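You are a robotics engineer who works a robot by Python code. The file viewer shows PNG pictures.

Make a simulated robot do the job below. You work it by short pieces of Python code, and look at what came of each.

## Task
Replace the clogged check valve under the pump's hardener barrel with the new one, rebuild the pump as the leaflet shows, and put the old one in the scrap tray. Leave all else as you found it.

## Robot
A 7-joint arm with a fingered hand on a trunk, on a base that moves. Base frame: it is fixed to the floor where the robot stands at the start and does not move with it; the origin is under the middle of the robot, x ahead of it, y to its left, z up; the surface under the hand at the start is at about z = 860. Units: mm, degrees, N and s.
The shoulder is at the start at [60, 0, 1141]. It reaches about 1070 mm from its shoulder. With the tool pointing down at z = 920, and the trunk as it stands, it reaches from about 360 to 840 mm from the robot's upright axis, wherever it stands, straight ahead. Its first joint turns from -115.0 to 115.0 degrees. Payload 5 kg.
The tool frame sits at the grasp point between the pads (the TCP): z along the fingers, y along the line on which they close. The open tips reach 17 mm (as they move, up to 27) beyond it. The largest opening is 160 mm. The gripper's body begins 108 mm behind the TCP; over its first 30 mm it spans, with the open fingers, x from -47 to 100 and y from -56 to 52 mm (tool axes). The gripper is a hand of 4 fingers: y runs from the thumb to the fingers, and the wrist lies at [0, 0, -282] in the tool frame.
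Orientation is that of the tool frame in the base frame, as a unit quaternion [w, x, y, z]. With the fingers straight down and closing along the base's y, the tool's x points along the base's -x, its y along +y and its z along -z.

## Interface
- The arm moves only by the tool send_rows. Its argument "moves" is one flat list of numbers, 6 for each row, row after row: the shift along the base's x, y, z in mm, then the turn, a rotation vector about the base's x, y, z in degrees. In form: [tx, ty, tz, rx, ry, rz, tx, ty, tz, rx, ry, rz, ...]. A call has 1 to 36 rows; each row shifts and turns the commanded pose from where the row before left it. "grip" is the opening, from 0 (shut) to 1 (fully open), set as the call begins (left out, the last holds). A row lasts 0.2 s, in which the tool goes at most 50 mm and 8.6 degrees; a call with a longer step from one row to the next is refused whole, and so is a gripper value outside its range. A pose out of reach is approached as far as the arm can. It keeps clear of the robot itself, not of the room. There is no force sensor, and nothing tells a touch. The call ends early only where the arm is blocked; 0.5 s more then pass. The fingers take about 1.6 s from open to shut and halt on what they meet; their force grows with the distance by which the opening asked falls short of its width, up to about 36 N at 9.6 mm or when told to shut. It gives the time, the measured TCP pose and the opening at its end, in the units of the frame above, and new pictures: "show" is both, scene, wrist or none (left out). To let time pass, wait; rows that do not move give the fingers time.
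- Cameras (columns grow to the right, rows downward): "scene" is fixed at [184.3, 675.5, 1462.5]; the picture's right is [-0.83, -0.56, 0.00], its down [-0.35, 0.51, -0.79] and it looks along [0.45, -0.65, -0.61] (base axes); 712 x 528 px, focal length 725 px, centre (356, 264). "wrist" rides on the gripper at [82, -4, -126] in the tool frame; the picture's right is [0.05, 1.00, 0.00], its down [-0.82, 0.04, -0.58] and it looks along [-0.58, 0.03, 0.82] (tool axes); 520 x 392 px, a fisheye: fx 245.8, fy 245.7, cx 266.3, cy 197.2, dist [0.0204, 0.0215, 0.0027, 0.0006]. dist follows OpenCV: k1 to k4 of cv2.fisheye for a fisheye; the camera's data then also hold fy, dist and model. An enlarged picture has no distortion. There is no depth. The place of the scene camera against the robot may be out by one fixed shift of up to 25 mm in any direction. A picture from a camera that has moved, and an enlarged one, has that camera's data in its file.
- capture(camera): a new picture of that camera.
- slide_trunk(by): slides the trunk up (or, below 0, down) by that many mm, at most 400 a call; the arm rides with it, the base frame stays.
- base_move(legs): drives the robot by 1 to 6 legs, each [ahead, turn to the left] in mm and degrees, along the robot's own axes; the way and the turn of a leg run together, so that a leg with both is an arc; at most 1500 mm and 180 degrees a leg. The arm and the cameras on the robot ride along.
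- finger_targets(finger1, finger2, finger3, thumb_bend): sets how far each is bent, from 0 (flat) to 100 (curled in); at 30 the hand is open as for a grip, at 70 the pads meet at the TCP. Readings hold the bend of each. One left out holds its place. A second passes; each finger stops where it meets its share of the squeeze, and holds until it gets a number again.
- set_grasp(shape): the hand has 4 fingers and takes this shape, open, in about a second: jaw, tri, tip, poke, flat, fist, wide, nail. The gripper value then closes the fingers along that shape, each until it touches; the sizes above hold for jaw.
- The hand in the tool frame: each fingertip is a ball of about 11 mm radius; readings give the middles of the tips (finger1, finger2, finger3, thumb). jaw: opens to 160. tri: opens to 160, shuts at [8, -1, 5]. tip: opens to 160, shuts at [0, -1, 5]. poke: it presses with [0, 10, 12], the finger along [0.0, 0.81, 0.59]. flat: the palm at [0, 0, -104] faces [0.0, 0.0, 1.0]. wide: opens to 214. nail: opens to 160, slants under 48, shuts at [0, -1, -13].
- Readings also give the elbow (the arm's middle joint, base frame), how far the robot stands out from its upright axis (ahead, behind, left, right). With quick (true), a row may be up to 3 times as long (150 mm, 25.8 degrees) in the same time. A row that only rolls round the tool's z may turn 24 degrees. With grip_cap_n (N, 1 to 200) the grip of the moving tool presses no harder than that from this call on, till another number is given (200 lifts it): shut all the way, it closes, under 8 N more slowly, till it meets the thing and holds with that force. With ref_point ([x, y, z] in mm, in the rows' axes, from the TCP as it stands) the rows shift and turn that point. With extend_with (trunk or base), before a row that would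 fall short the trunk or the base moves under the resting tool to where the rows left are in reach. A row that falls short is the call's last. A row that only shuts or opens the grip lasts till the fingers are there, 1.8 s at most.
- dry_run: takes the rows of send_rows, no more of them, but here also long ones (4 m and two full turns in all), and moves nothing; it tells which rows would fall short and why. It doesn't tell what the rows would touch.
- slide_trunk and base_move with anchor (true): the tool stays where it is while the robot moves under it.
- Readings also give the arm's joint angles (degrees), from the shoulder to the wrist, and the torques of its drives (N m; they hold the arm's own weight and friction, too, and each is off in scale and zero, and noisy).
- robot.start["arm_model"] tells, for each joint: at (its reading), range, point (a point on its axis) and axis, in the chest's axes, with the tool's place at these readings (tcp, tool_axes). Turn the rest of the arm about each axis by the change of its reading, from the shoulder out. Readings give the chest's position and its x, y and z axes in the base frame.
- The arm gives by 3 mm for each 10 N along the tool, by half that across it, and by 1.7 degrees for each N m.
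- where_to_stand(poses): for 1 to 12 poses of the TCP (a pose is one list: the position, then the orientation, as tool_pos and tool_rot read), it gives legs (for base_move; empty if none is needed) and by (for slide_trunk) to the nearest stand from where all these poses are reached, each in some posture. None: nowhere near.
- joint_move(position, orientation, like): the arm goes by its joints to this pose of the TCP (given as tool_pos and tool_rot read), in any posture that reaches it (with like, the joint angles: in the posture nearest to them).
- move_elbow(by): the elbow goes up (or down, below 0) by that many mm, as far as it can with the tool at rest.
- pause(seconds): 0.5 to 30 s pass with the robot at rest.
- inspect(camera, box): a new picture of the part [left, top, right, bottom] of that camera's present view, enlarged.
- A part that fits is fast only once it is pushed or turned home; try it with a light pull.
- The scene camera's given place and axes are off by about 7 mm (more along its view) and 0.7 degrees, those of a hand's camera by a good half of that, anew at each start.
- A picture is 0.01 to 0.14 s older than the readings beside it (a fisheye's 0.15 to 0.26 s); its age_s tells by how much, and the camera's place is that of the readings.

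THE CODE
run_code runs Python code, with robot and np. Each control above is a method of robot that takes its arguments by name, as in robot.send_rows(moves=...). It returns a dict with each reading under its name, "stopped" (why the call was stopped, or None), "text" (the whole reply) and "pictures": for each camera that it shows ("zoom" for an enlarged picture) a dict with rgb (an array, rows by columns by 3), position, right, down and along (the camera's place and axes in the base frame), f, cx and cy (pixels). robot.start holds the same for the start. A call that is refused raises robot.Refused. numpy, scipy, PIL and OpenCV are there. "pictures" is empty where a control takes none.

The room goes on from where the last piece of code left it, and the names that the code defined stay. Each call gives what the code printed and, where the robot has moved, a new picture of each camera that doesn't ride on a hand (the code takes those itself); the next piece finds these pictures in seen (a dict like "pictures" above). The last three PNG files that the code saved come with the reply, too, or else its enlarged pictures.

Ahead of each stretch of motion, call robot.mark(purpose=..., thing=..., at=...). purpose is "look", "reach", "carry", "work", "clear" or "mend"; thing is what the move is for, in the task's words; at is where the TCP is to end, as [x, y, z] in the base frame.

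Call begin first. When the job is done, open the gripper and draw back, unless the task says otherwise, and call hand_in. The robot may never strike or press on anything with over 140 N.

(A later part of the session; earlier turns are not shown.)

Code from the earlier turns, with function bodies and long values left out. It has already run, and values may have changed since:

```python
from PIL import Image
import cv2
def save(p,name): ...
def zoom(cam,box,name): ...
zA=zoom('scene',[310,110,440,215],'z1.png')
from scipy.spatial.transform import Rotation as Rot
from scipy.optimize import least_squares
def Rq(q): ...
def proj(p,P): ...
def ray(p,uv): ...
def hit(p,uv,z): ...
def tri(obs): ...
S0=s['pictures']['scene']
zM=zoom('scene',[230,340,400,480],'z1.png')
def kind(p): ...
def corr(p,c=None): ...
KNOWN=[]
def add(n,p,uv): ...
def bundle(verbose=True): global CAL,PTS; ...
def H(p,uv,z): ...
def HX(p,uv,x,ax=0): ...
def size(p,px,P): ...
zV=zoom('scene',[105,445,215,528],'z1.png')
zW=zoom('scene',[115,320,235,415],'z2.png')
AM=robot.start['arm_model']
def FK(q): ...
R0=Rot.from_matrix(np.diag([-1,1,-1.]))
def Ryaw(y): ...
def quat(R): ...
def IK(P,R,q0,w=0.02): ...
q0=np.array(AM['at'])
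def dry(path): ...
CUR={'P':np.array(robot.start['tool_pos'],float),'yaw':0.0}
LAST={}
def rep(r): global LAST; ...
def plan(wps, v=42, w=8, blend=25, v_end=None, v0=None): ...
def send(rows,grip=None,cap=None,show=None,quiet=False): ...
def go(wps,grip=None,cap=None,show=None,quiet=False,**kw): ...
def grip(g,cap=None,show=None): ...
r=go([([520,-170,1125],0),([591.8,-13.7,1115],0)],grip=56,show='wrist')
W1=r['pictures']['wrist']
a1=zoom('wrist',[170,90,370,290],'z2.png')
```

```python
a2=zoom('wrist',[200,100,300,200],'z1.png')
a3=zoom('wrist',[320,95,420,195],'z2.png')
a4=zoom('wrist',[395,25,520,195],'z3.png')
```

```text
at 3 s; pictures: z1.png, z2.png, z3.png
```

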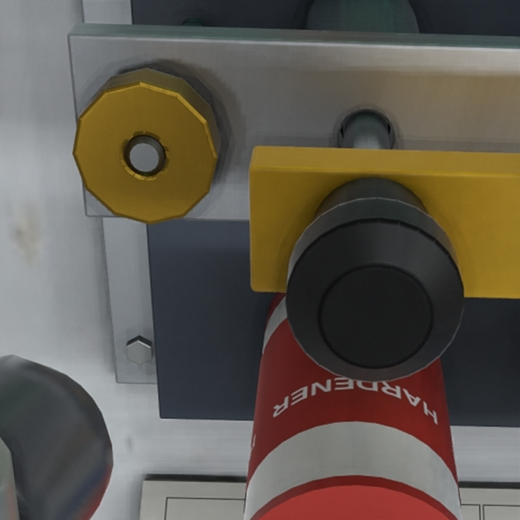

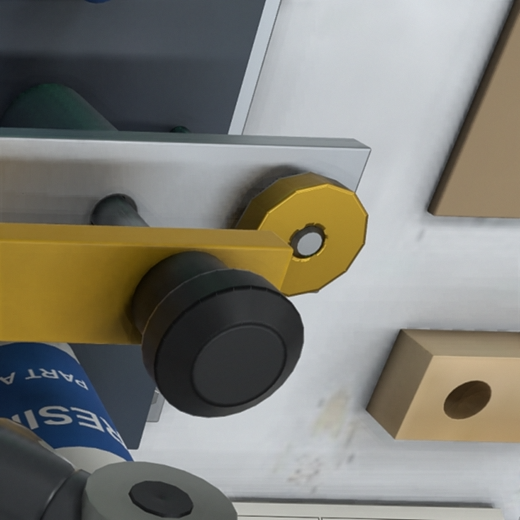

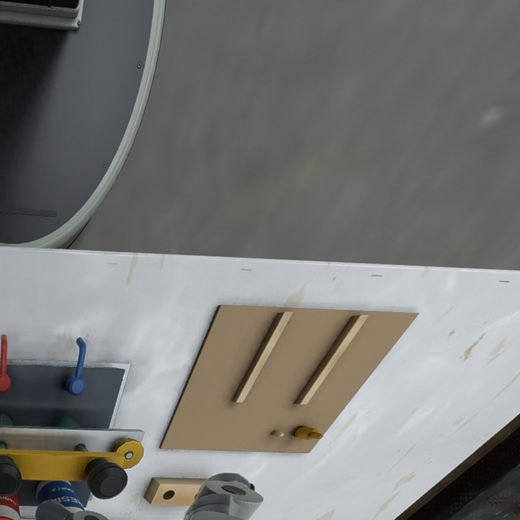

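```python
a5=zoom('scene',[280,0,460,145],'z1.png')
a6=zoom('scene',[430,80,540,160],'z2.png')
a7=zoom('wrist',[10,110,90,190],'z3.png')
```

```text
at 3 s; pictures: z1.png, z2.png, z3.png
```

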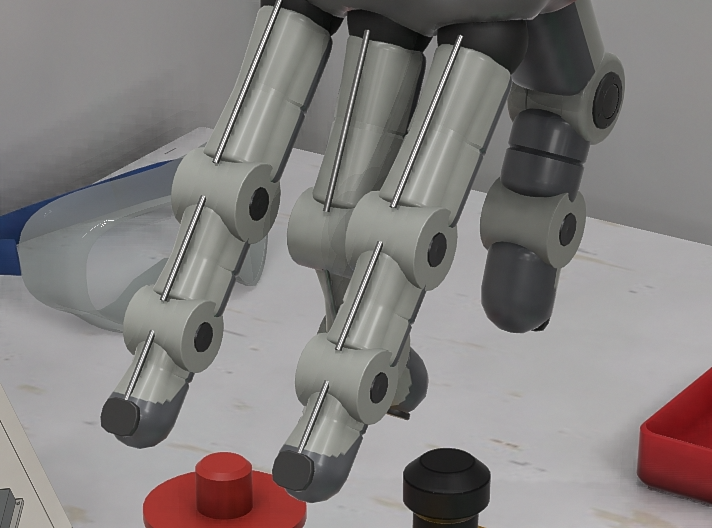

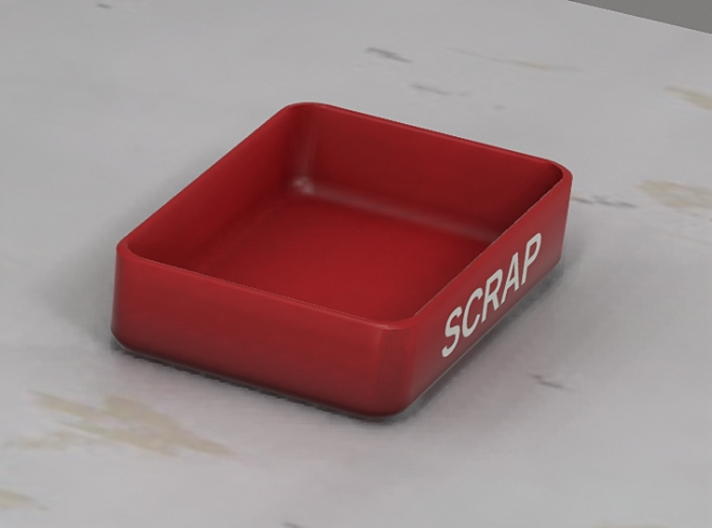

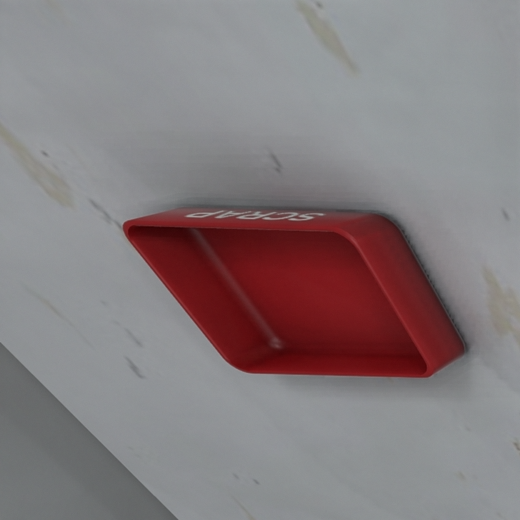

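```python
add('knobR',zA,(456,83));add('knobR',a2,(376,316))
add('knobL',a3,(238,360))
add('studR',zA,(539,262));add('studR',a2,(144,157))
add('studL',a3,(310,242))
add('plateRf',zA,(635,311));add('plateRf',a2,(68,36))
add('plateLf',a3,(370,149))
add('yokeRf',zA,(539,184));add('yokeRf',a2,(250,169))
add('yokeLf',a3,(292,249))
add('mat1',a3,(435,215));add('mat2',a4,(220,306))
add('hole1',zW,(419,142));add('hole1',a3,(467,399))
add('blk1',zW,(565,114));add('blk1',a3,(432,356))
add('blk2',zW,(427,45));add('blk2',a3,(395,439))
add('nubR',zA,(148,85));add('nubR',a1,(254,340))
add('valveTop',zV,(263,205));add('valveTop',a4,(321,436))
bundle()
T=np.array(r['tool_pos']);RT=Rq(r['tool_rot'])
def totool(P): return RT.inv().apply(P-T)
print('f1 joints',[totool(HX(a5,uv,T[0]-30-14)) for uv in [(436,246),(378,387)]])
print('thumb joints',[totool(HX(a5,uv,T[0]-14)) for uv in [(608,99),(567,230)]])
print('thumb joints w',[totool(HX(W1,uv,T[0]-14)) for uv in [(117,231),(176,190)]])
print('f2 joints w',[totool(HX(W1,uv,T[0]-14)) for uv in [(398,240),(356,195)]])
print('width',size(a5,100,[592,60,1160]),size(a5,96,[592,-70,1140]))
for uv in [(116,246),(400,325),(572,172),(300,101)]: print('tray',H(a6,uv,882))
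print(H(a6,(392,420),857))
```

```text
{'scene': [2.5, -5.52, -9.5, 0.32, -0.04, 0.08], 'wrist': [-3.1, -2.09, -3.52, 0.12, 0.07, 0.01]} 3.9996313294589716
mat1 [622.7 245.1 857.5] [0.2, 0.4, 0.3]
mat2 [451.  241.1 857.4] [0.3, 0.5, 0.5]
studL [590.2 120.3 995.7] [0.3, 0.2, 0.1]
knobL [ 590.8   73.5 1068.1] [0.6, 0.2, 0.2]
spoutB [536.9  71.6 926.6] [0.5, 0.2]
yokeLf [ 579.2   95.4 1033.3] [1.3, 0.2, 0.3]
plateLf [570.1 136.3 979.3] [0.4, 0.2, 0.1]
baseRf [517.7 -97.  862.4] [0.1, 0.0]
scr1 [419.8 255.6 852.6] [0.2, 0.1]
scr2 [422.5 103.5 853.3] [0.3, 0.1]
knobR [ 593.6  -12.4 1067.9] [0.2, 0.0]
studR [594.4 -60.  995.8] [0.3, 0.1]
plateRf [574.7 -77.5 979.1] [0.1, 0.0]
yokeRf [ 582.3  -35.2 1033.8] [0.4, 0.1]
hole1 [693.4 279.4 878.1] [0.2, 0.1]
blk1 [674.2 255.7 878. ] [0.2, 0.1]
blk2 [714.1 256.7 878.3] [0.3, 0.1]
nubR [ 683.8  -10.3 1042.1] [0.7, 0.1]
valveTop [583.9 440.5 892.5] [0.8, 0.5]
f1 joints [array([ 44.1,  86.3, -65.7]), array([ 44.1, 115.2, -34.4])]
thumb joints [array([ 14.1, -67.5, -56. ]), array([ 14. , -45. , -19.3])]
thumb joints w [array([ 14.1, -70.4, -57.7]), array([ 14. , -51.8, -23.9])]
f2 joints w [array([ 14.1,  55.3, -56.7]), array([ 14. ,  44.7, -21.7])]
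width 29.50678449985181 31.864909362224434
tray [ 722.9 -414.4  882. ]
tray [ 635.8 -415.4  882. ]
tray [ 636.8 -530.3  882. ]
tray [ 723.8 -529.9  882. ]
[ 632. -409.  857.]
at 3 s; pictures: none, as the robot has not moved
```

```python
def tipsW(r): return np.array(r['tool_pos'])+Rq(r['tool_rot']).apply(r['fingertips'])
def overlay(p,name,spheres=(),circles=(),pts=(),raw=False,k=1.5):
    q=p if raw else corr(p)
    im=cv2.resize(np.ascontiguousarray(p['rgb']).astype(np.uint8),None,fx=k,fy=k,interpolation=cv2.INTER_CUBIC)
    def poly(P,col):
        uv=(proj(q,P)+0.5)*k-0.5
        for u,v in uv[::2]:
            if 0<=u<im.shape[1] and 0<=v<im.shape[0]: cv2.circle(im,(int(round(u)),int(round(v))),1,col,-1)
    a=np.linspace(0,2*np.pi,72)
    for C,R in spheres:
        d=np.array(C)-q['position'];L=np.linalg.norm(d);d/=L
        e1=np.cross(d,[1,0.1,0.2]);e1/=np.linalg.norm(e1);e2=np.cross(d,e1)
        rr=R*np.sqrt(1-(R/L)**2)
        poly(np.array(C)-d*R*R/L+rr*(np.outer(np.cos(a),e1)+np.outer(np.sin(a),e2)),(0,255,0))
    for C,R in circles: poly(np.array(C)+R*np.c_[np.cos(a),np.sin(a),0*a],(0,255,255))
    for C in pts:
        u,v=(proj(q,C)[0]+0.5)*k-0.5;cv2.drawMarker(im,(int(round(u)),int(round(v))),(255,0,255),cv2.MARKER_CROSS,12,1)
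    Image.fromarray(im).save(name)
tw=tipsW(r)
b1=zoom('wrist',[165,150,235,220],'t.png');b2=zoom('wrist',[290,158,360,228],'t.png')
overlay(b1,'z1.png',[(t,11) for t in tw],pts=tw,k=1)
overlay(b2,'z2.png',[(t,11) for t in tw],pts=tw,k=1)
overlay(a5,'z3.png',[(t,11) for t in tw],pts=tw,k=1.5)
```

```text
at 3 s; pictures: z1.png, z2.png, z3.png
```

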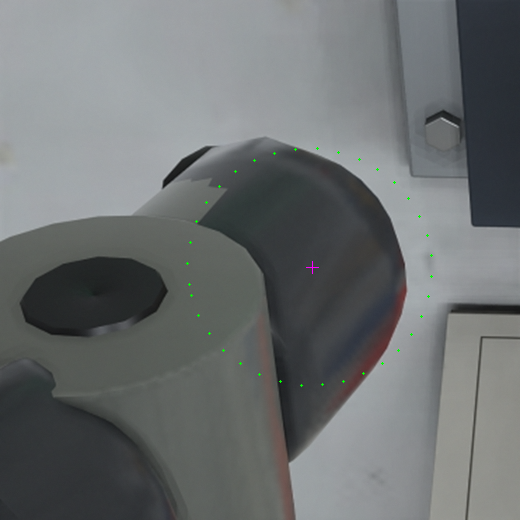

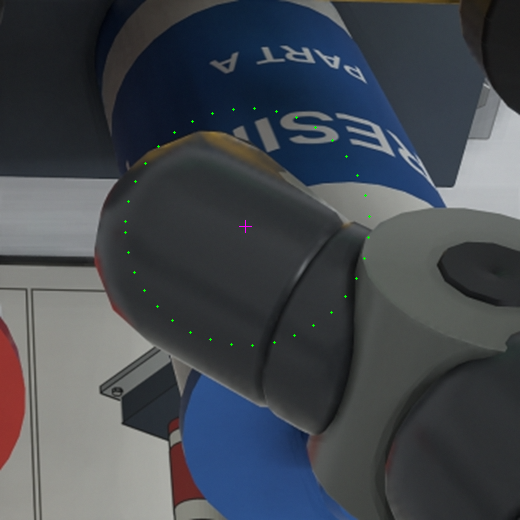

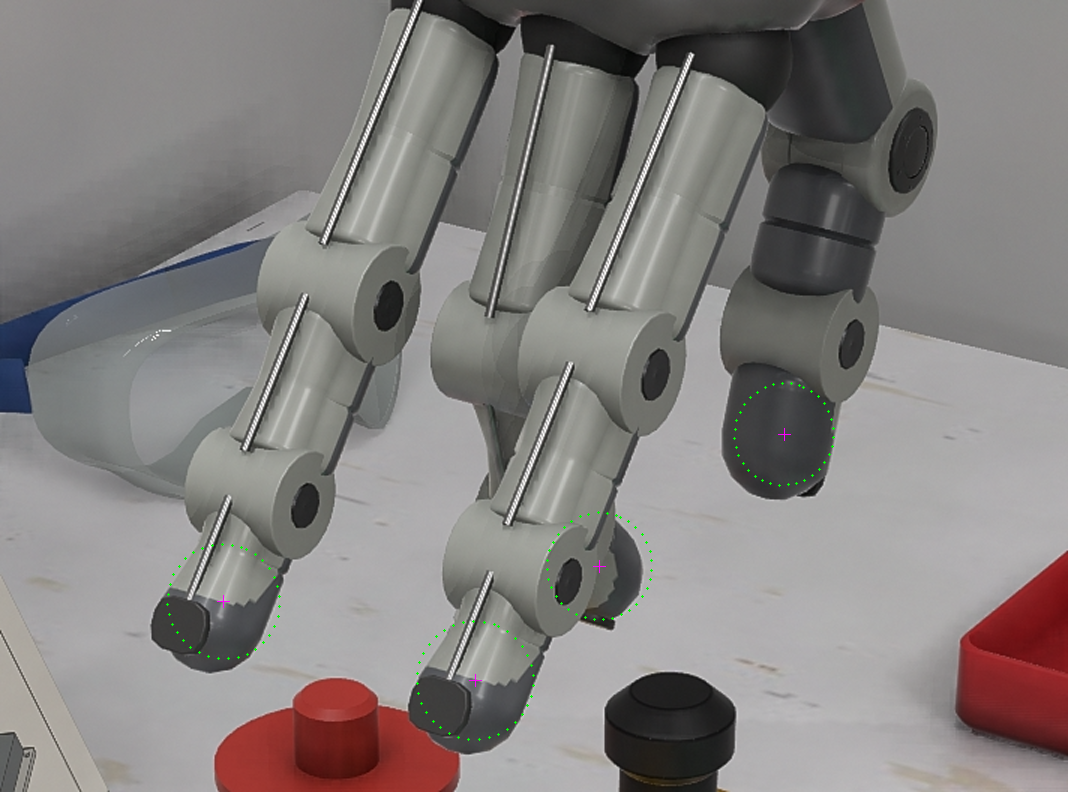

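```python
KNOWN.append((b1,(276,267),tw[3],0.5));KNOWN.append((b2,(213,249),tw[1],0.5))
for uv,t in zip([(471,696),(589,572),(215,615),(778,444)],tw): KNOWN.append((a5,(uv[0]/1.5,uv[1]/1.5),t,1.0))
bundle()
overlay(b1,'z1.png',[(t,11.5) for t in tw],pts=tw,k=1)
overlay(b2,'z2.png',[(t,11) for t in tw],pts=tw,k=1)
overlay(a5,'z3.png',[(t,11) for t in tw],pts=tw,k=1.5)
```

```text
{'scene': [5.97, -10.88, -9.98, 0.09, -0.26, 0.34], 'wrist': [-1.25, -3.26, -4.27, -0.04, 0.48, 0.25]} 11.48980308388693
mat1 [620.7 247.5 863.8] [0.3, 0.4, 0.4]
mat2 [450.3 243.5 863.1] [0.7, 0.7, 0.8]
studL [ 588.1  122.4 1000. ] [0.4, 0.3, 0.1]
knobL [ 588.5   75.3 1071.6] [0.7, 0.1, 0.2]
spoutB [535.3  74.2 930.9] [0.7, 0.2]
yokeLf [ 577.2   97.4 1037.2] [1.2, 0.2, 0.3]
plateLf [568.3 138.4 983.9] [0.5, 0.1, 0.2]
baseRf [516.4 -93.  866. ] [0.1, 0.0]
scr1 [418.9 257.8 858.4] [0.1, 0.1]
scr2 [421.7 106.4 858.1] [0.2, 0.1]
knobR [ 590.8   -9.3 1071.7] [0.1, 0.0]
studR [ 591.9  -55.4 1000.3] [0.1, 0.0]
plateRf [572.6 -72.5 983.6] [0.8, 0.1]
yokeRf [ 579.8  -31.4 1037.9] [0.6, 0.1]
hole1 [690.8 281.4 884.6] [0.3, 0.1]
blk1 [671.8 257.8 884.4] [0.1, 0.0]
blk2 [711.3 258.8 884.8] [0.1, 0.1]
nubR [ 679.9   -6.9 1046. ] [1.3, 0.2]
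valveTop [582.2 441.3 899.5] [0.7, 0.5]
at 3 s; pictures: z1.png, z2.png, z3.png
```

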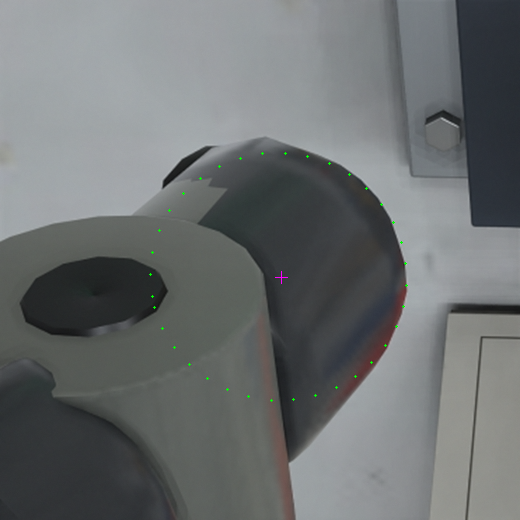

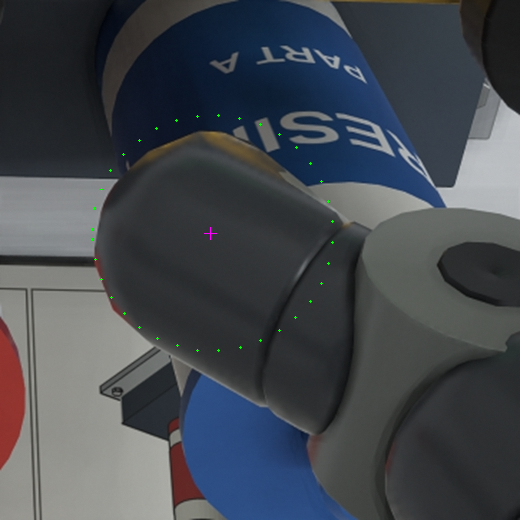

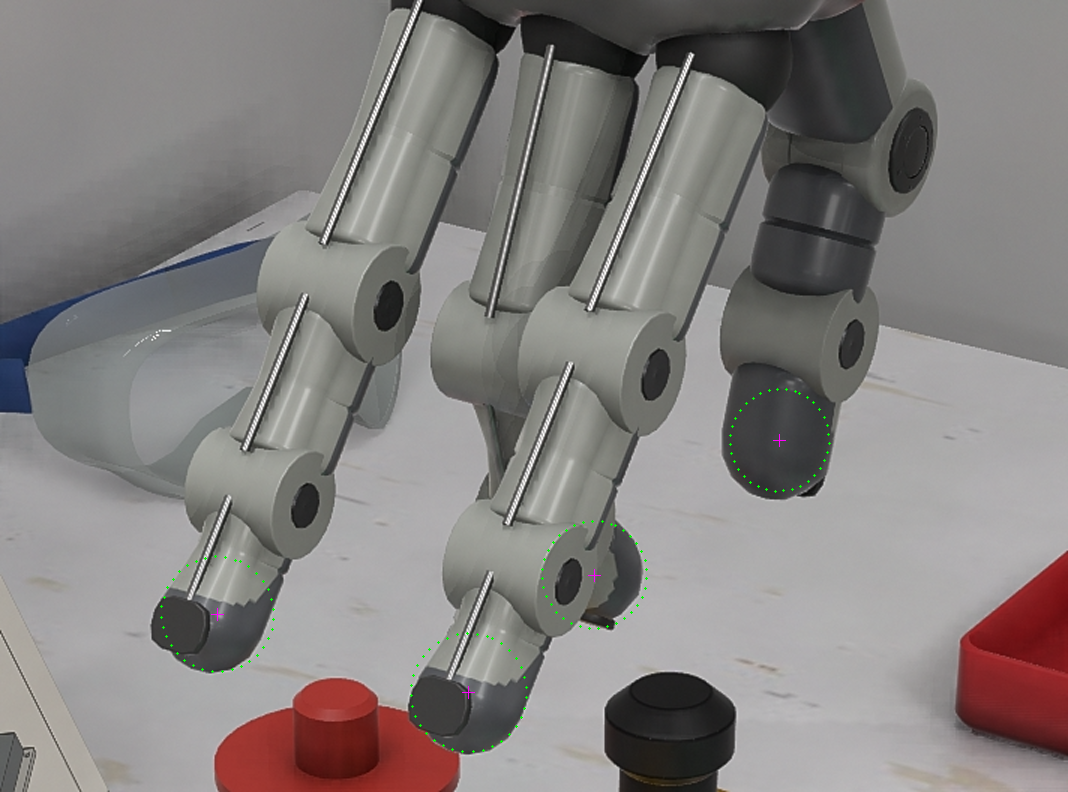

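```python
robot.mark(purpose='reach',thing='right (hardener) knob',at=[590.8,-7.5,1065])
r=go([([590.8,-7.5,1095],0),([590.8,-7.5,1065],0)],grip=46,v=22)
r=grip(0,cap=25,show='wrist')
print(r['bend'])
c1=zoom('wrist',[200,130,330,260],'z1.png')
c2=zoom('scene',[330,80,460,190],'z2.png')
print(tipsW(r))
```

```text
t 4.5 stop None pos [590.5, -7.6, 1066.1] err [-0.3 -0.1  1.1] rot err [0.0, 0.23, 0.0] gap 46.5
   tips [[29.7, 125.7, -15.2], [-0.1, 32.9, 6.3], [-29.7, 125.0, -15.3], [-0.6, -35.8, 3.5]] q [5.5, 19.1, 5.8, 98.4, -22.7, 73.8, -109.7] tau [-0.03, -20.3, 2.01, -12.74, 0.36, 0.23, -0.28]
t 6.2 stop None pos [590.6, -7.6, 1065.6] err [-0.2 -0.1  0.6] rot err [0.0, 0.11, 0.0] gap 26.2
   tips [[29.2, 113.7, -6.9], [0.0, 19.6, 4.5], [-30.2, 113.4, -5.2], [0.0, -25.5, 3.2]] q [5.5, 19.1, 5.8, 98.4, -22.7, 73.7, -109.6] tau [0.01, -20.23, 1.7, -14.25, 0.18, 0.26, -0.2]
[11.0, 65.0, 11.0, 63.0]
[[ 561.4  106.1 1072.6]
 [ 590.6   12.  1061.1]
 [ 620.8  105.8 1070.7]
 [ 590.6  -33.1 1062.4]]
at 6 s; pictures: scene, z1.png, z2.png
```

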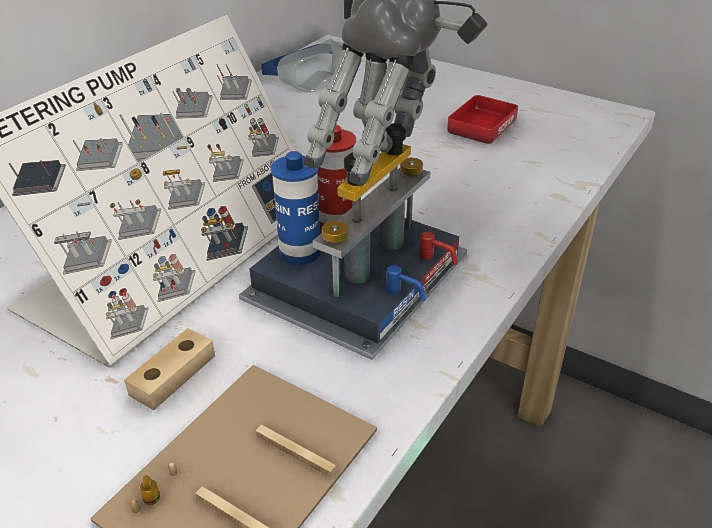

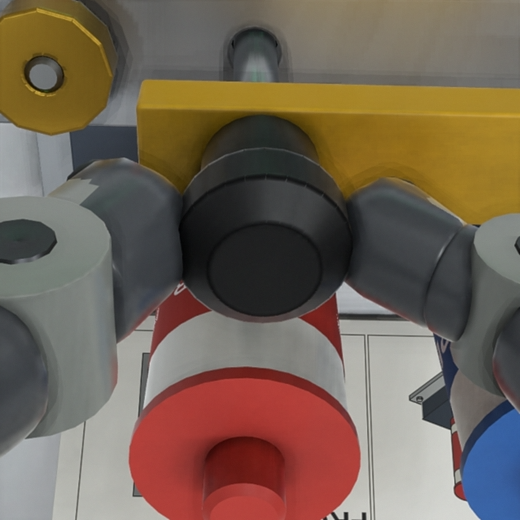

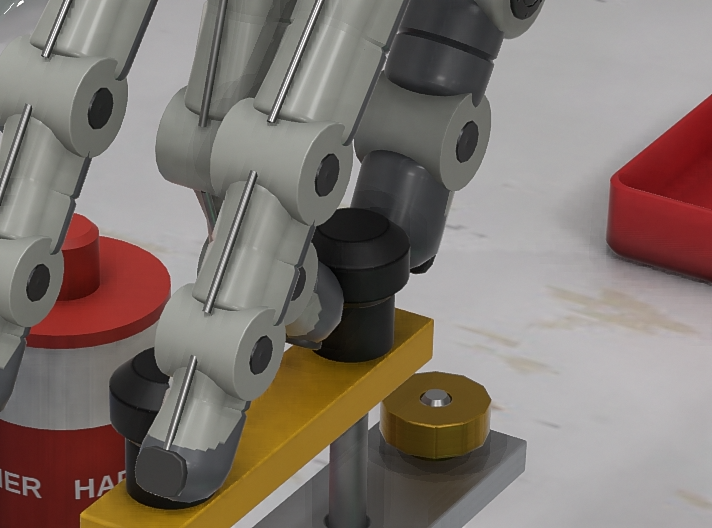

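```python
GR={'knobR':(CUR['P'].copy(),0)}
add('knobR',c1,(265,268));add('studR',c1,(44,74))
robot.mark(purpose='work',thing='right (hardener) knob',at=[590.8,-7.5,1071])
r=send(np.array([[0,0,2,0],[0,0,2,0],[0,0,2,0]]))
c1=zoom('wrist',[200,130,330,260],'z1.png')
c2=zoom('scene',[330,80,460,190],'z2.png')
```

```text
t 7.3 stop None pos [591.4, -7.1, 1072.9] err [0.6 0.4 1.9] rot err [0.0, 0.0, 0.0] gap 26.2
   tips [[30.2, 100.1, 3.4], [0.0, 19.6, 4.5], [-29.9, 99.9, 2.4], [0.0, -25.5, 3.2]] q [5.6, 18.8, 5.8, 97.8, -23.0, 74.7, -110.1] tau [-0.5, -20.25, 1.63, -13.33, 0.2, 0.32, -0.21]
at 8 s; pictures: scene, z1.png, z2.png
```

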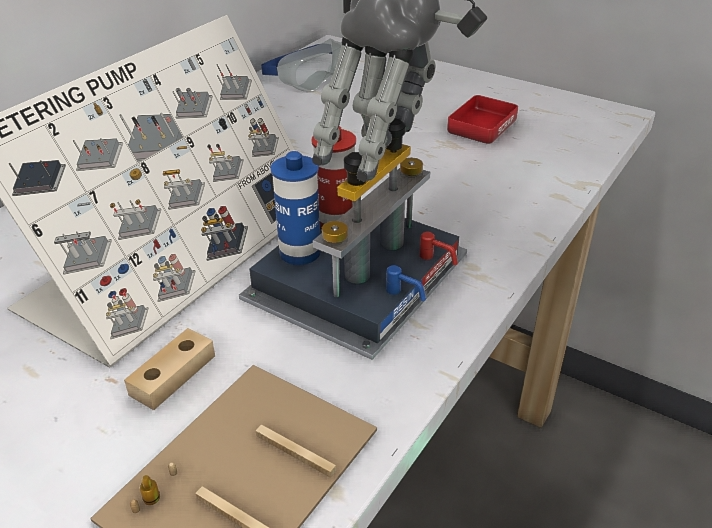

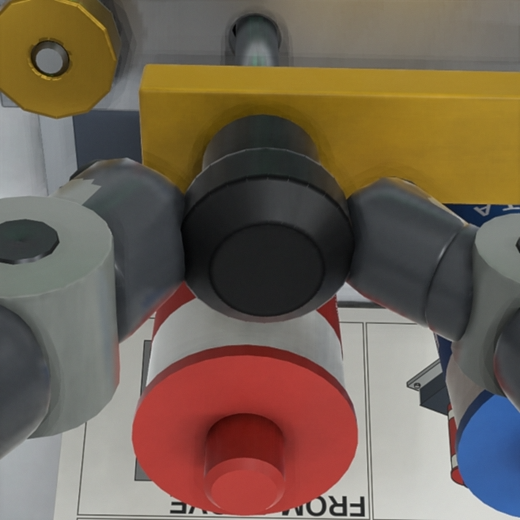

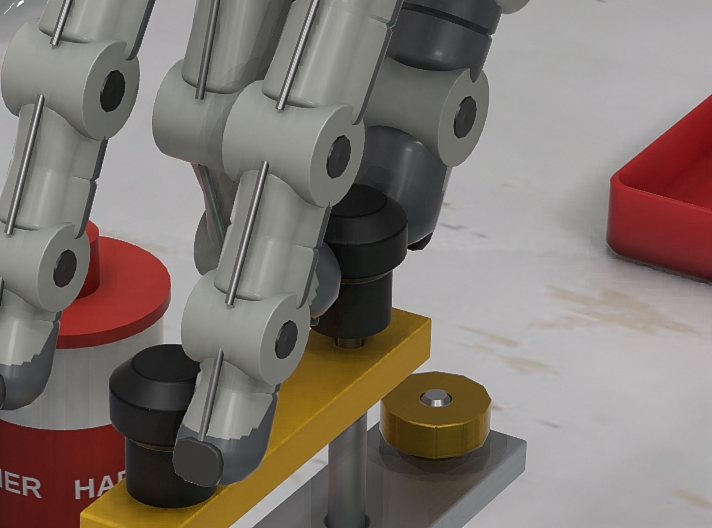

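```python
bundle(False)
print({k:PTS[k] for k in ['knobR','knobL','studR','studL','mat1','mat2','hole1']})
robot.mark(purpose='carry',thing='right (hardener) knob',at=[600,270,891.5])
r=go([([590.8,-7.5,1135],0),([596,170,1125],0),([600,270,1010],0),([600,270,903],0)],blend=40,v0=10,show='wrist')
print(r['bend'])
d1=zoom('wrist',[130,60,400,330],'z1.png')
d2=zoom('scene',[170,280,340,420],'z2.png')
save(r['pictures']['wrist'],'z3.png')
```

```text
{'knobR': array([ 590.6,   -8.7, 1071.4]), 'knobL': array([ 588.3,   75.5, 1071.7]), 'studR': array([591.3, -55.9, 999.5]), 'studL': array([ 587.7,  122.6, 1000.1]), 'mat1': array([619.6, 248. , 863.8]), 'mat2': array([449.1, 243.9, 863.7]), 'hole1': array([689.9, 281.9, 884.5])}
t 11.1 stop None pos [600.6, 269.7, 902.8] err [ 0.6 -0.3 -0.2] rot err [0.0, 0.11, 0.0] gap 26.0
   tips [[30.2, 100.1, 3.4], [0.0, 19.6, 4.5], [-29.9, 99.9, 2.4], [0.0, -25.5, 3.2]] q [-17.6, 40.7, 12.5, 90.4, -26.2, 58.5, -71.6] tau [-0.29, -25.83, 3.58, -11.79, 0.26, 0.06, -0.23]
[22.0, 65.0, 22.0, 63.0]
at 11 s; pictures: scene, z1.png, z2.png, z3.png
```

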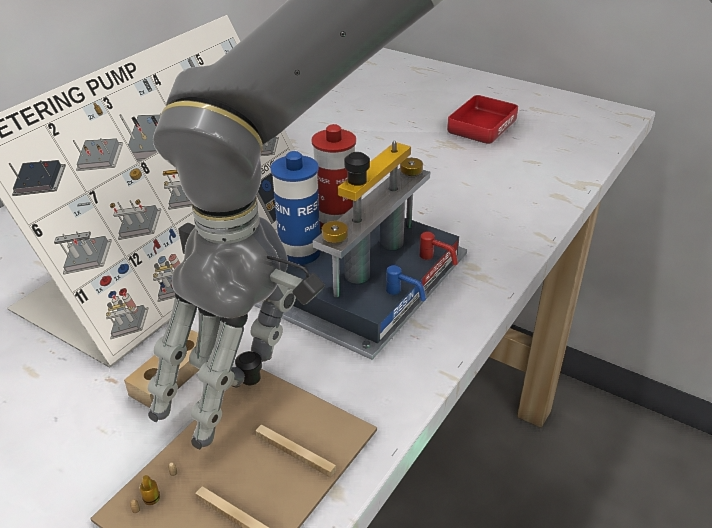

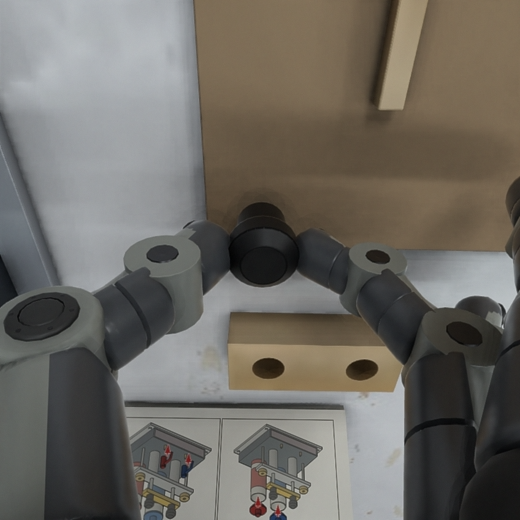

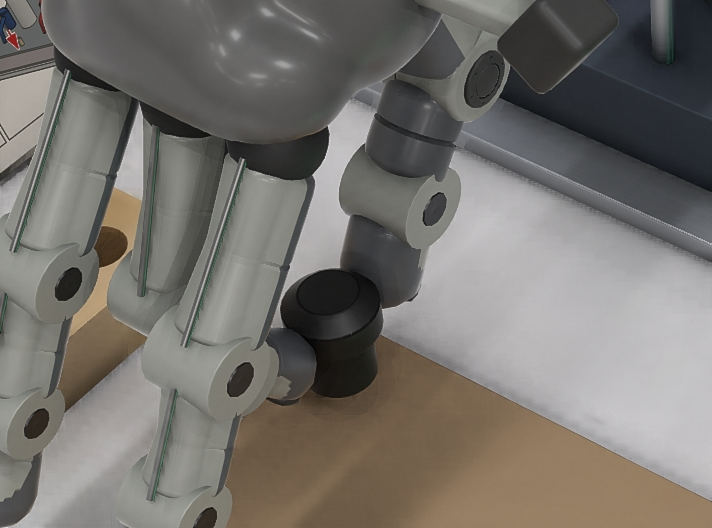

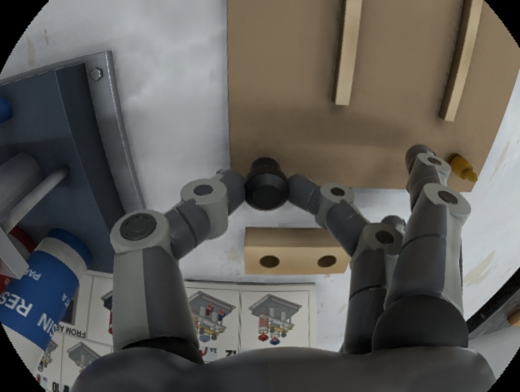

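```python
e1=zoom('wrist',[235,205,355,295],'z1.png')
e2=zoom('wrist',[320,60,490,200],'z2.png')
e3=zoom('scene',[370,130,430,185],'z3.png')
```

```text
at 11 s; pictures: z1.png, z2.png, z3.png
```

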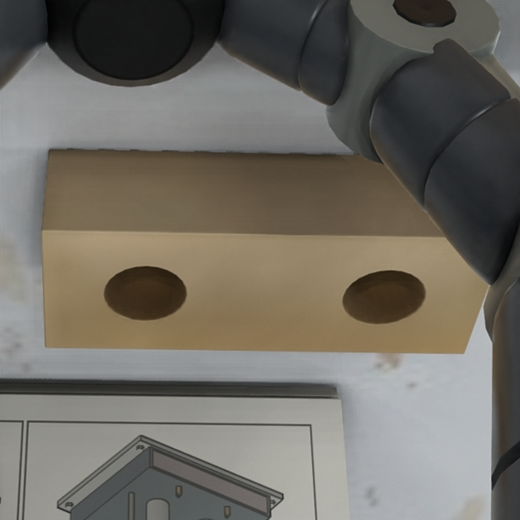

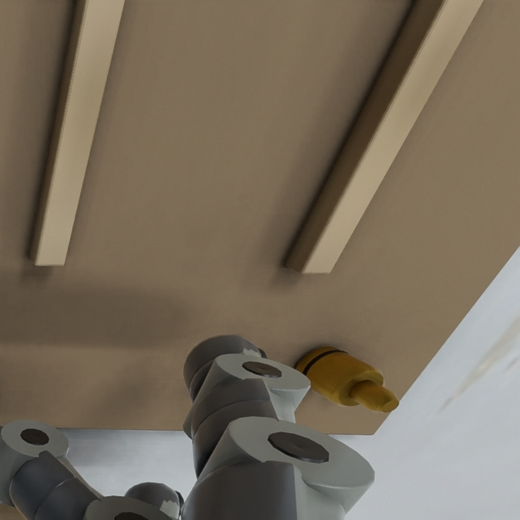

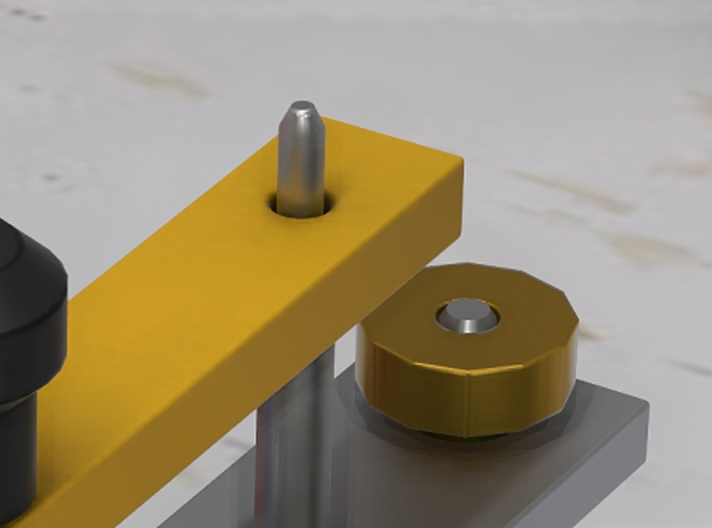

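```python
add('hole1',e1,(145,293));add('hole2',e1,(384,297));add('hole2',zW,(228,301))
add('blk1',e1,(42,230));add('blk2',e1,(45,347));add('blk3',e1,(465,353));add('blk3',zW,(73,335))
add('valveTop',e2,(395,404))
add('rail1a',e2,(35,265));add('rail1a',zM,(153,320));add('rail1b',e2,(65,265));add('rail1b',zM,(133,343))
add('rail2a',e2,(301,272));add('rail2a',zV,(624,263));add('rail2b',e2,(331,273));add('rail2b',zV,(583,308))
add('mat3',e2,(374,434));add('mat3',S0,(91,519))
bundle()
print('pin top',HX(e3,(302,105),590.6),'yoke hole',HX(e3,(301,202),590.6),size(e3,47,[590,-9,1045]),size(e3,66,[590,-9,1040]))
print('nut top',HX(e3,(467,317),591.3),'dia',size(e3,222,[591,-56,995]),'hole',size(e3,66,[591,-56,995]))
```

```text
{'scene': [3.32, -12.17, -3.91, 0.06, 0.04, -0.04], 'wrist': [-0.42, -1.96, -4.65, 0.28, 0.23, 0.05]} 24.921843153440193
mat1 [618.8 244.7 863.5] [0.6, 1.3, 1.1]
mat2 [449.2 240.6 863.9] [0.7, 1.6, 1.4]
studL [587.4 121.5 999.6] [1.1, 1.2, 0.6]
knobL [ 588.5   75.3 1070.8] [1.0, 0.5, 0.2]
spoutB [534.1  72.2 931.1] [1.2, 0.4]
yokeLf [ 576.8   97.1 1036.4] [1.7, 0.6, 0.6]
plateLf [567.5 137.3 983.5] [1.0, 0.9, 0.7]
baseRf [515.  -94.6 867.3] [0.5, 0.1]
scr1 [418.  254.1 858.8] [0.4, 0.2]
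scr2 [420.7 103.6 859.2] [0.4, 0.2]
knobR [ 590.5   -8.6 1071.9] [0.7, 0.8, 0.7]
studR [ 591.2  -56.3 1000.3] [0.2, 0.6, 0.5]
plateRf [572.1 -73.3 984.1] [0.9, 0.2]
yokeRf [ 579.6  -31.7 1038.2] [1.0, 0.1]
hole1 [688.2 277.5 884.9] [1.3, 0.8, 0.4]
blk1 [669.2 254.2 884.7] [1.1, 1.0, 0.4]
blk2 [708.4 255.  885. ] [1.4, 1.1, 0.5]
nubR [ 679.5   -7.2 1046.1] [0.3, 0.1]
valveTop [580.2 437.6 899.2] [0.8, 0.1, 0.2]
hole2 [688.7 332.1 883.2] [0.0, 0.2]
blk3 [707.8 355.7 883.3] [0.1, 0.7]
rail1a [547.2 312.5 872.9] [0.1, 0.6]
rail1b [546.4 322.4 873.7] [0.0, 0.2]
rail2a [544.7 403.4 873.7] [0.1, 0.7]
rail2b [544.3 413.1 874.5] [0.1, 0.2]
mat3 [613.2 484.7 863.8] [0.1, 0.3]
pin top [ 590.6  -10.2 1051.8] yoke hole [ 590.6  -10.8 1037.6] 5.989849574963164 8.440291688378188
nut top [591.3 -57.1 998.7] dia 30.26204008116797 hole 8.99682272683372
at 11 s; pictures: none, as the robot has not moved
```

```python
r=go([([600,270,891.6],0)],v=6,v0=5,v_end=2)
PL={'knobR':(CUR['P'].copy(),0)}
robot.mark(purpose='clear',thing='right (hardener) knob',at=[600,270,940])
r=grip(46)
f1=zoom('wrist',[200,130,330,260],'z1.png')
r=go([([600,270,935],0)],v=25,quiet=True)
robot.mark(purpose='reach',thing='left (resin) knob',at=[588.4,77,1065])
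r=go([([600,265,1020],0),([592,170,1110],0),([588.4,77,1115],0),([588.4,77,1085],0)],blend=35,show='wrist')
f2=zoom('wrist',[200,110,330,240],'z2.png')
f3=zoom('scene',[215,335,295,400],'z3.png')
```

```text
t 12.2 stop None pos [601.5, 270.6, 892.1] err [1.5 0.6 0.5] rot err [0.0, 0.11, 0.0] gap 26.0
   tips [[30.2, 100.1, 3.4], [0.0, 19.6, 4.5], [-29.9, 99.9, 2.4], [0.0, -25.5, 3.2]] q [-17.7, 41.9, 12.4, 90.4, -26.2, 57.2, -71.0] tau [0.03, -27.42, 3.12, -11.91, 0.22, 0.11, -0.1]
t 13.7 stop None pos [601.5, 270.5, 892.2] err [1.5 0.5 0.6] rot err [0.0, 0.11, 0.0] gap 47.1
   tips [[29.8, 123.4, -14.6], [0.3, 33.5, 5.9], [-29.8, 124.0, -13.8], [0.1, -34.6, 4.3]] q [-17.7, 41.8, 12.4, 90.4, -26.2, 57.1, -71.0] tau [-0.45, -26.99, 3.55, -11.51, 0.19, 0.35, -0.15]
t 17.6 stop None pos [588.7, 76.5, 1086.9] err [ 0.3 -0.5  1.9] rot err [0.0, 0.11, 0.0] gap 47.2
   tips [[29.8, 123.4, -14.6], [0.3, 33.5, 5.9], [-29.8, 124.0, -13.8], [0.1, -34.6, 4.3]] q [0.2, 18.7, 10.4, 96.1, -25.5, 77.4, -100.6] tau [-0.86, -19.64, 2.29, -13.87, 0.24, 0.26, -0.14]
at 18 s; pictures: scene, z1.png, z2.png, z3.png
```

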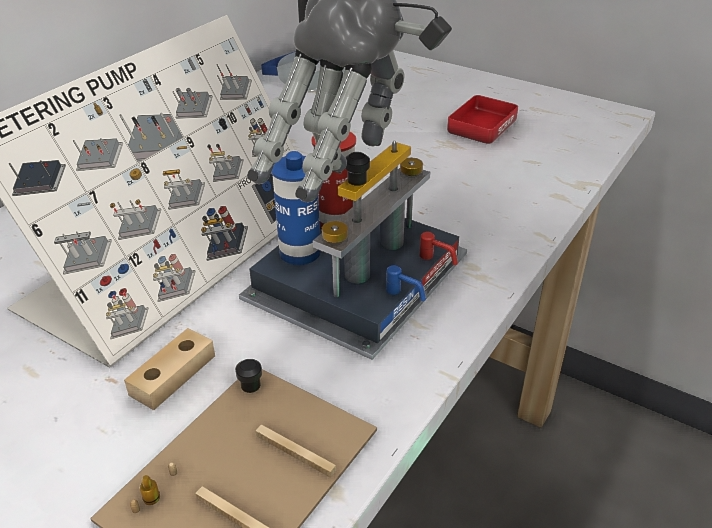

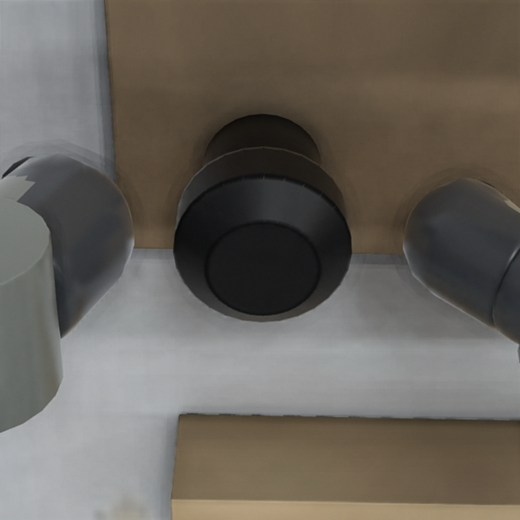

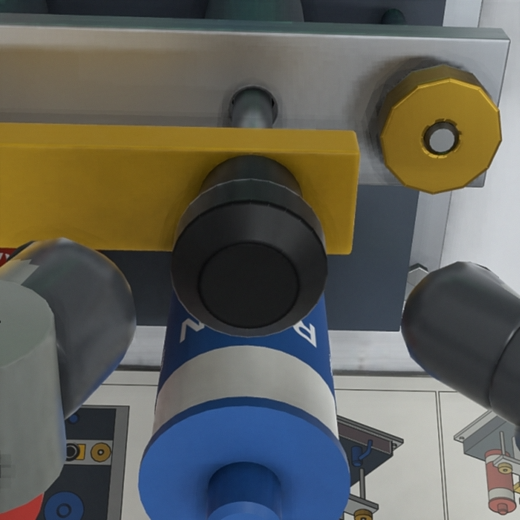

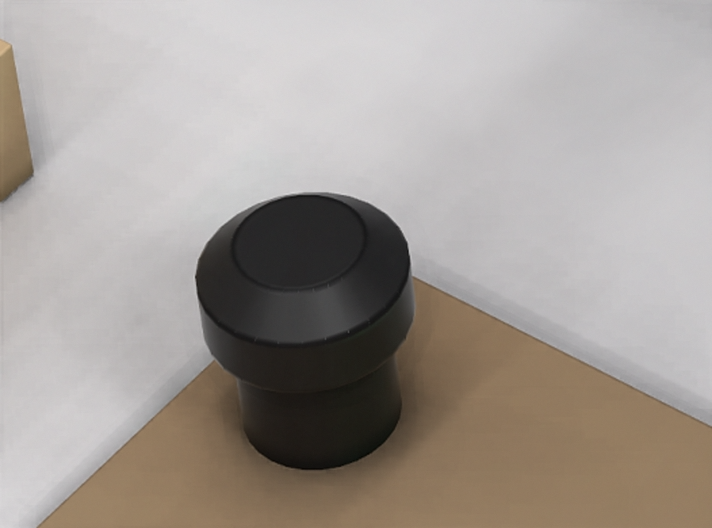

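```python
add('knobL',f2,(249,285));add('studL',f2,(442,139))
add('knobRm',f1,(262,268));add('knobRm',f3,(299,243))
bundle(False)
print(PTS['knobRm'],H(f2,(249,285),1071.5),H(c1,(267,268),1071.5+7.3))
robot.mark(purpose='reach',thing='left (resin) knob',at=[588.4,77.3,1065])
r=go([([588.4,77.3,1064.5],0)],v=12,v0=8,v_end=3)
r=grip(15,cap=25)
GR['knobL']=(np.array(r['tool_pos']),0)
g1=zoom('wrist',[200,130,330,260],'z1.png')
robot.mark(purpose='carry',thing='left (resin) knob',at=[555,270,891.5])
r=go([([588.4,77.3,1115],0),([570,200,1100],0),([555,270,1000],0),([555,270,903],0)],blend=25,v0=6,show='wrist')
g2=zoom('wrist',[200,130,330,260],'z2.png')
```

```text
[602.8 269.9 897.1] [ 587.5   74.1 1071.5] [ 590.3   -5.9 1078.8]
t 18.9 stop None pos [589.6, 78.8, 1065.0] err [1.2 1.5 0.5] rot err [0.0, 0.11, 0.0] gap 47.2
   tips [[29.8, 123.4, -14.6], [0.3, 33.5, 5.9], [-29.8, 124.0, -13.8], [0.1, -34.6, 4.3]] q [0.1, 19.9, 10.4, 97.6, -24.7, 74.1, -99.1] tau [0.25, -20.3, 2.07, -13.05, 0.4, 0.27, -0.2]
t 20.2 stop None pos [588.7, 78.5, 1065.4] err [0.3 1.2 0.9] rot err [0.0, 0.11, 0.0] gap 25.6
   tips [[30.4, 113.3, -5.5], [0.4, 20.4, 5.4], [-30.2, 112.7, -4.6], [-0.4, -24.7, 3.4]] q [0.1, 19.9, 10.4, 97.6, -24.7, 74.0, -99.1] tau [-0.73, -21.85, 2.26, -13.84, 0.42, 0.26, -0.34]
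t 23.5 stop None pos [556.9, 271.1, 903.2] err [1.9 1.1 0.2] rot err [0.0, 0.11, 0.0] gap 25.6
   tips [[29.6, 98.9, 2.3], [0.4, 20.4, 5.4], [-30.5, 98.7, 3.2], [-0.4, -24.7, 3.4]] q [-19.1, 36.3, 12.6, 98.8, -24.5, 53.8, -67.8] tau [-0.32, -24.68, 3.18, -11.68, 0.41, 0.2, -0.3]
at 23 s; pictures: scene, z1.png, z2.png
```

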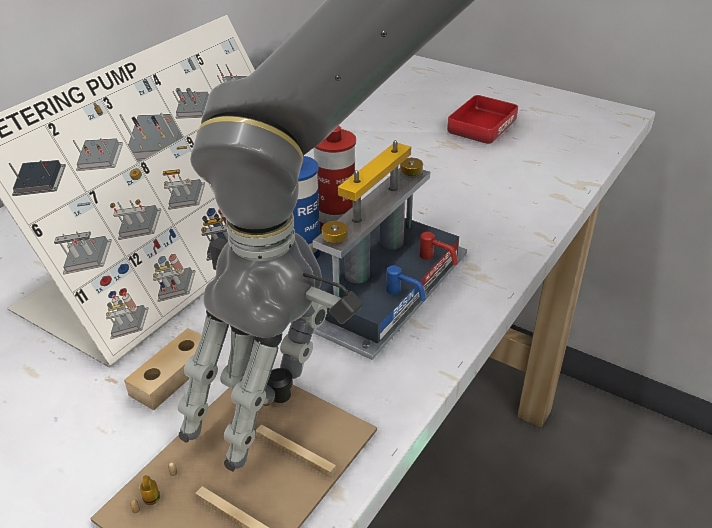

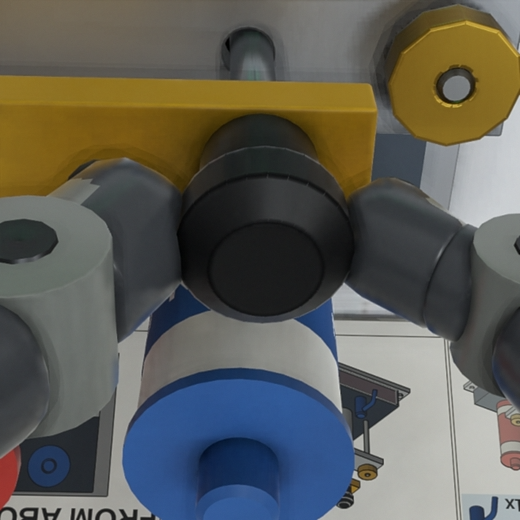

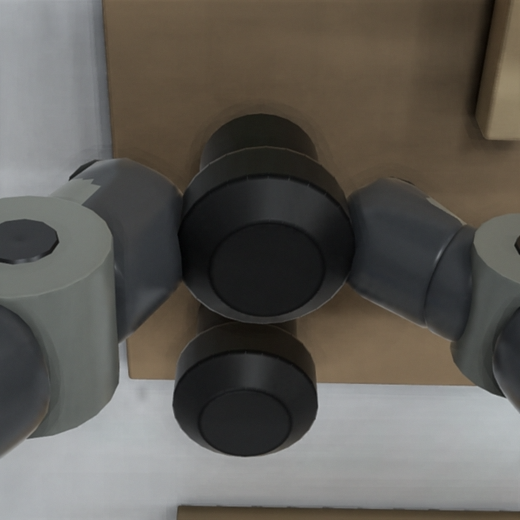

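```python
r=go([([555,270,891.3],0)],v=6,v0=5,v_end=2)
PL['knobL']=(CUR['P'].copy(),0)
robot.mark(purpose='clear',thing='left (resin) knob',at=[555,270,945])
r=grip(46)
r=go([([555,270,945],0)],v=25)
dry([([560,200,1090],45),([589.5,33,1100],91.3),([589.5,33,1036],91.3),([589.5,33,1085],91.3),([500,360,1060],91.3),([500,360,884],91.3),([500,360,1060],91.3),([589.5,33,1100],91.3),([589.5,33,984],91.3),([589.5,33,1085],91.3)])
```

```text
t 24.5 stop None pos [556.3, 271.1, 890.7] err [ 1.3  1.1 -0.6] rot err [0.0, 0.11, 0.0] gap 25.6
   tips [[29.6, 98.9, 2.3], [0.4, 20.4, 5.4], [-30.5, 98.7, 3.2], [-0.4, -24.7, 3.4]] q [-19.1, 37.3, 12.4, 99.1, -24.4, 52.1, -67.1] tau [1.16, -25.08, 2.67, -10.47, 0.17, 0.23, -0.26]
t 26.0 stop None pos [556.1, 270.9, 890.7] err [ 1.1  0.9 -0.6] rot err [0.0, 0.11, 0.0] gap 47.1
   tips [[29.9, 120.8, -11.7], [-0.1, 33.5, 6.3], [-29.9, 123.3, -14.1], [0.3, -35.4, 4.8]] q [-19.1, 37.3, 12.4, 99.1, -24.4, 52.1, -67.1] tau [-0.81, -25.53, 2.69, -10.9, 0.28, 0.3, -0.23]
t 27.5 stop None pos [555.1, 269.8, 945.2] err [ 0.1 -0.2  0.2] rot err [0.0, 0.11, 0.0] gap 47.2
   tips [[30.2, 124.9, -14.6], [-0.1, 33.5, 6.3], [-29.6, 124.9, -15.1], [0.3, -35.4, 4.8]] q [-18.4, 32.4, 13.3, 98.2, -25.1, 59.0, -70.2] tau [-0.34, -23.67, 3.08, -11.23, 0.25, 0.31, -0.28]
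every row is in reach
fingertips at the last pose, as now bent (base frame): [[466.0, 1.0, 1101.0], [557.0, 33.0, 1080.0], [464.0, 61.0, 1101.0], [626.0, 34.0, 1082.0]]
at 28 s; pictures: scene
```

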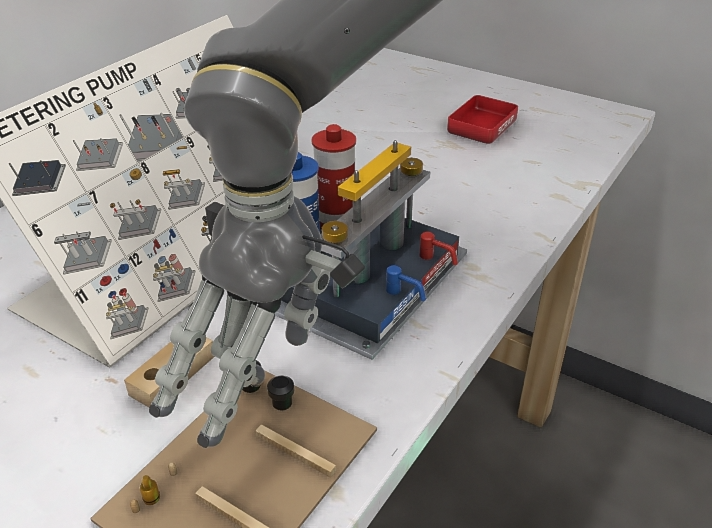

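```python
REF_yoke=zoom('scene',[325,125,435,215],'z3.png')
robot.mark(purpose='reach',thing='yellow yoke',at=[589.3,33,1036])
r=rep(robot.set_grasp(shape='jaw'))
r=go([([555,265,1040],20),([570,170,1110],55),([589.3,33,1110],91.3),([589.3,33,1075],91.3)],grip=50,blend=35,show='wrist')
print(r['elbow'])
save(r['pictures']['wrist'],'z1.png')
h1=zoom('wrist',[170,40,370,280],'z2.png')
```

```text
t 28.4 stop None pos [554.8, 269.7, 945.4] err [-0.2 -0.3  0.4] rot err [0.0, 0.11, 0.0] gap 159.6
   tips [[31.1, 91.1, 5.6], [-0.1, 89.9, 8.0], [-29.8, 90.4, 6.4], [0.4, -88.3, 5.9]] q [-18.4, 32.4, 13.3, 98.2, -25.1, 59.1, -70.2] tau [-0.24, -24.49, 2.69, -12.27, 0.2, 0.28, -0.27]
t 32.7 stop None pos [589.4, 34.6, 1074.7] err [ 0.1  1.6 -0.3] rot err [-0.24, -0.25, -0.25] gap 50.6
   tips [[29.8, 35.0, 5.8], [0.3, 35.2, 6.0], [-30.3, 35.2, 5.7], [0.2, -38.0, 3.8]] q [50.4, 44.7, 81.0, 98.0, -73.3, 93.2, -170.0] tau [-0.57, -18.9, 10.69, -10.84, 0.34, 0.26, -0.25]
[261.9, -186.7, 1409.9]
at 33 s; pictures: scene, z3.png, z1.png, z2.png
```

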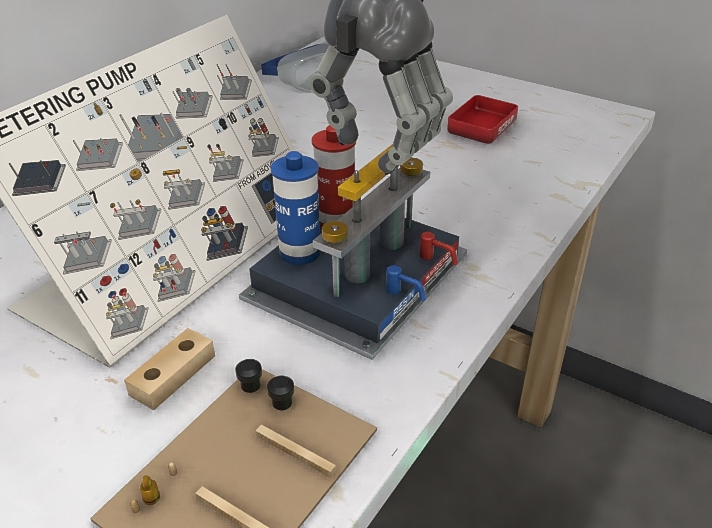

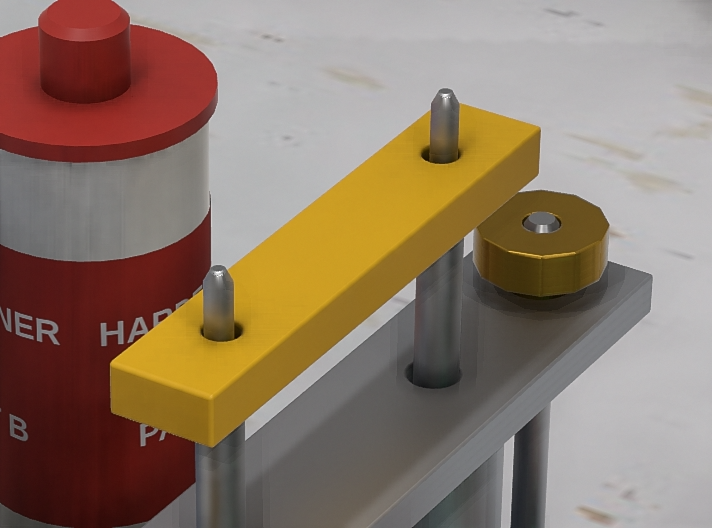

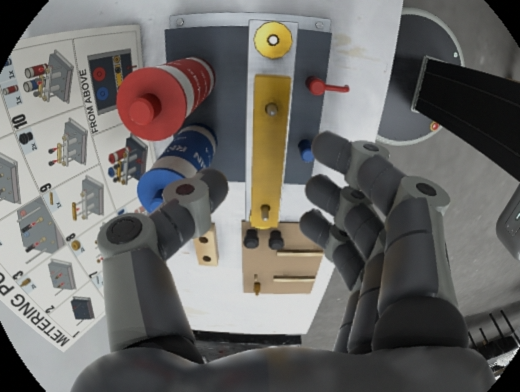

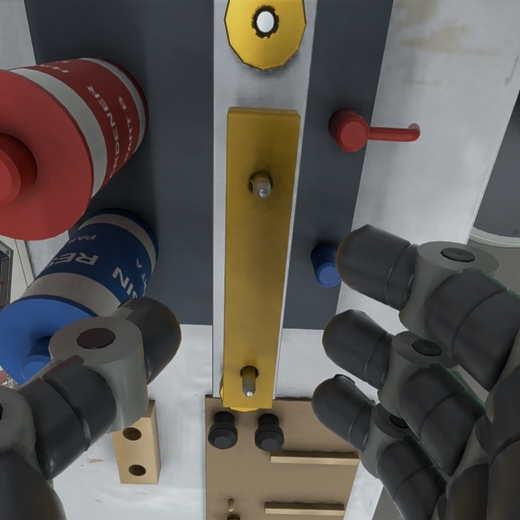

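```python
h2=zoom('wrist',[230,15,315,135],'z1.png')
h3=zoom('wrist',[230,185,300,255],'z2.png')
h4=zoom('wrist',[235,235,330,305],'z3.png')
```

```text
at 33 s; pictures: z1.png, z2.png, z3.png
```

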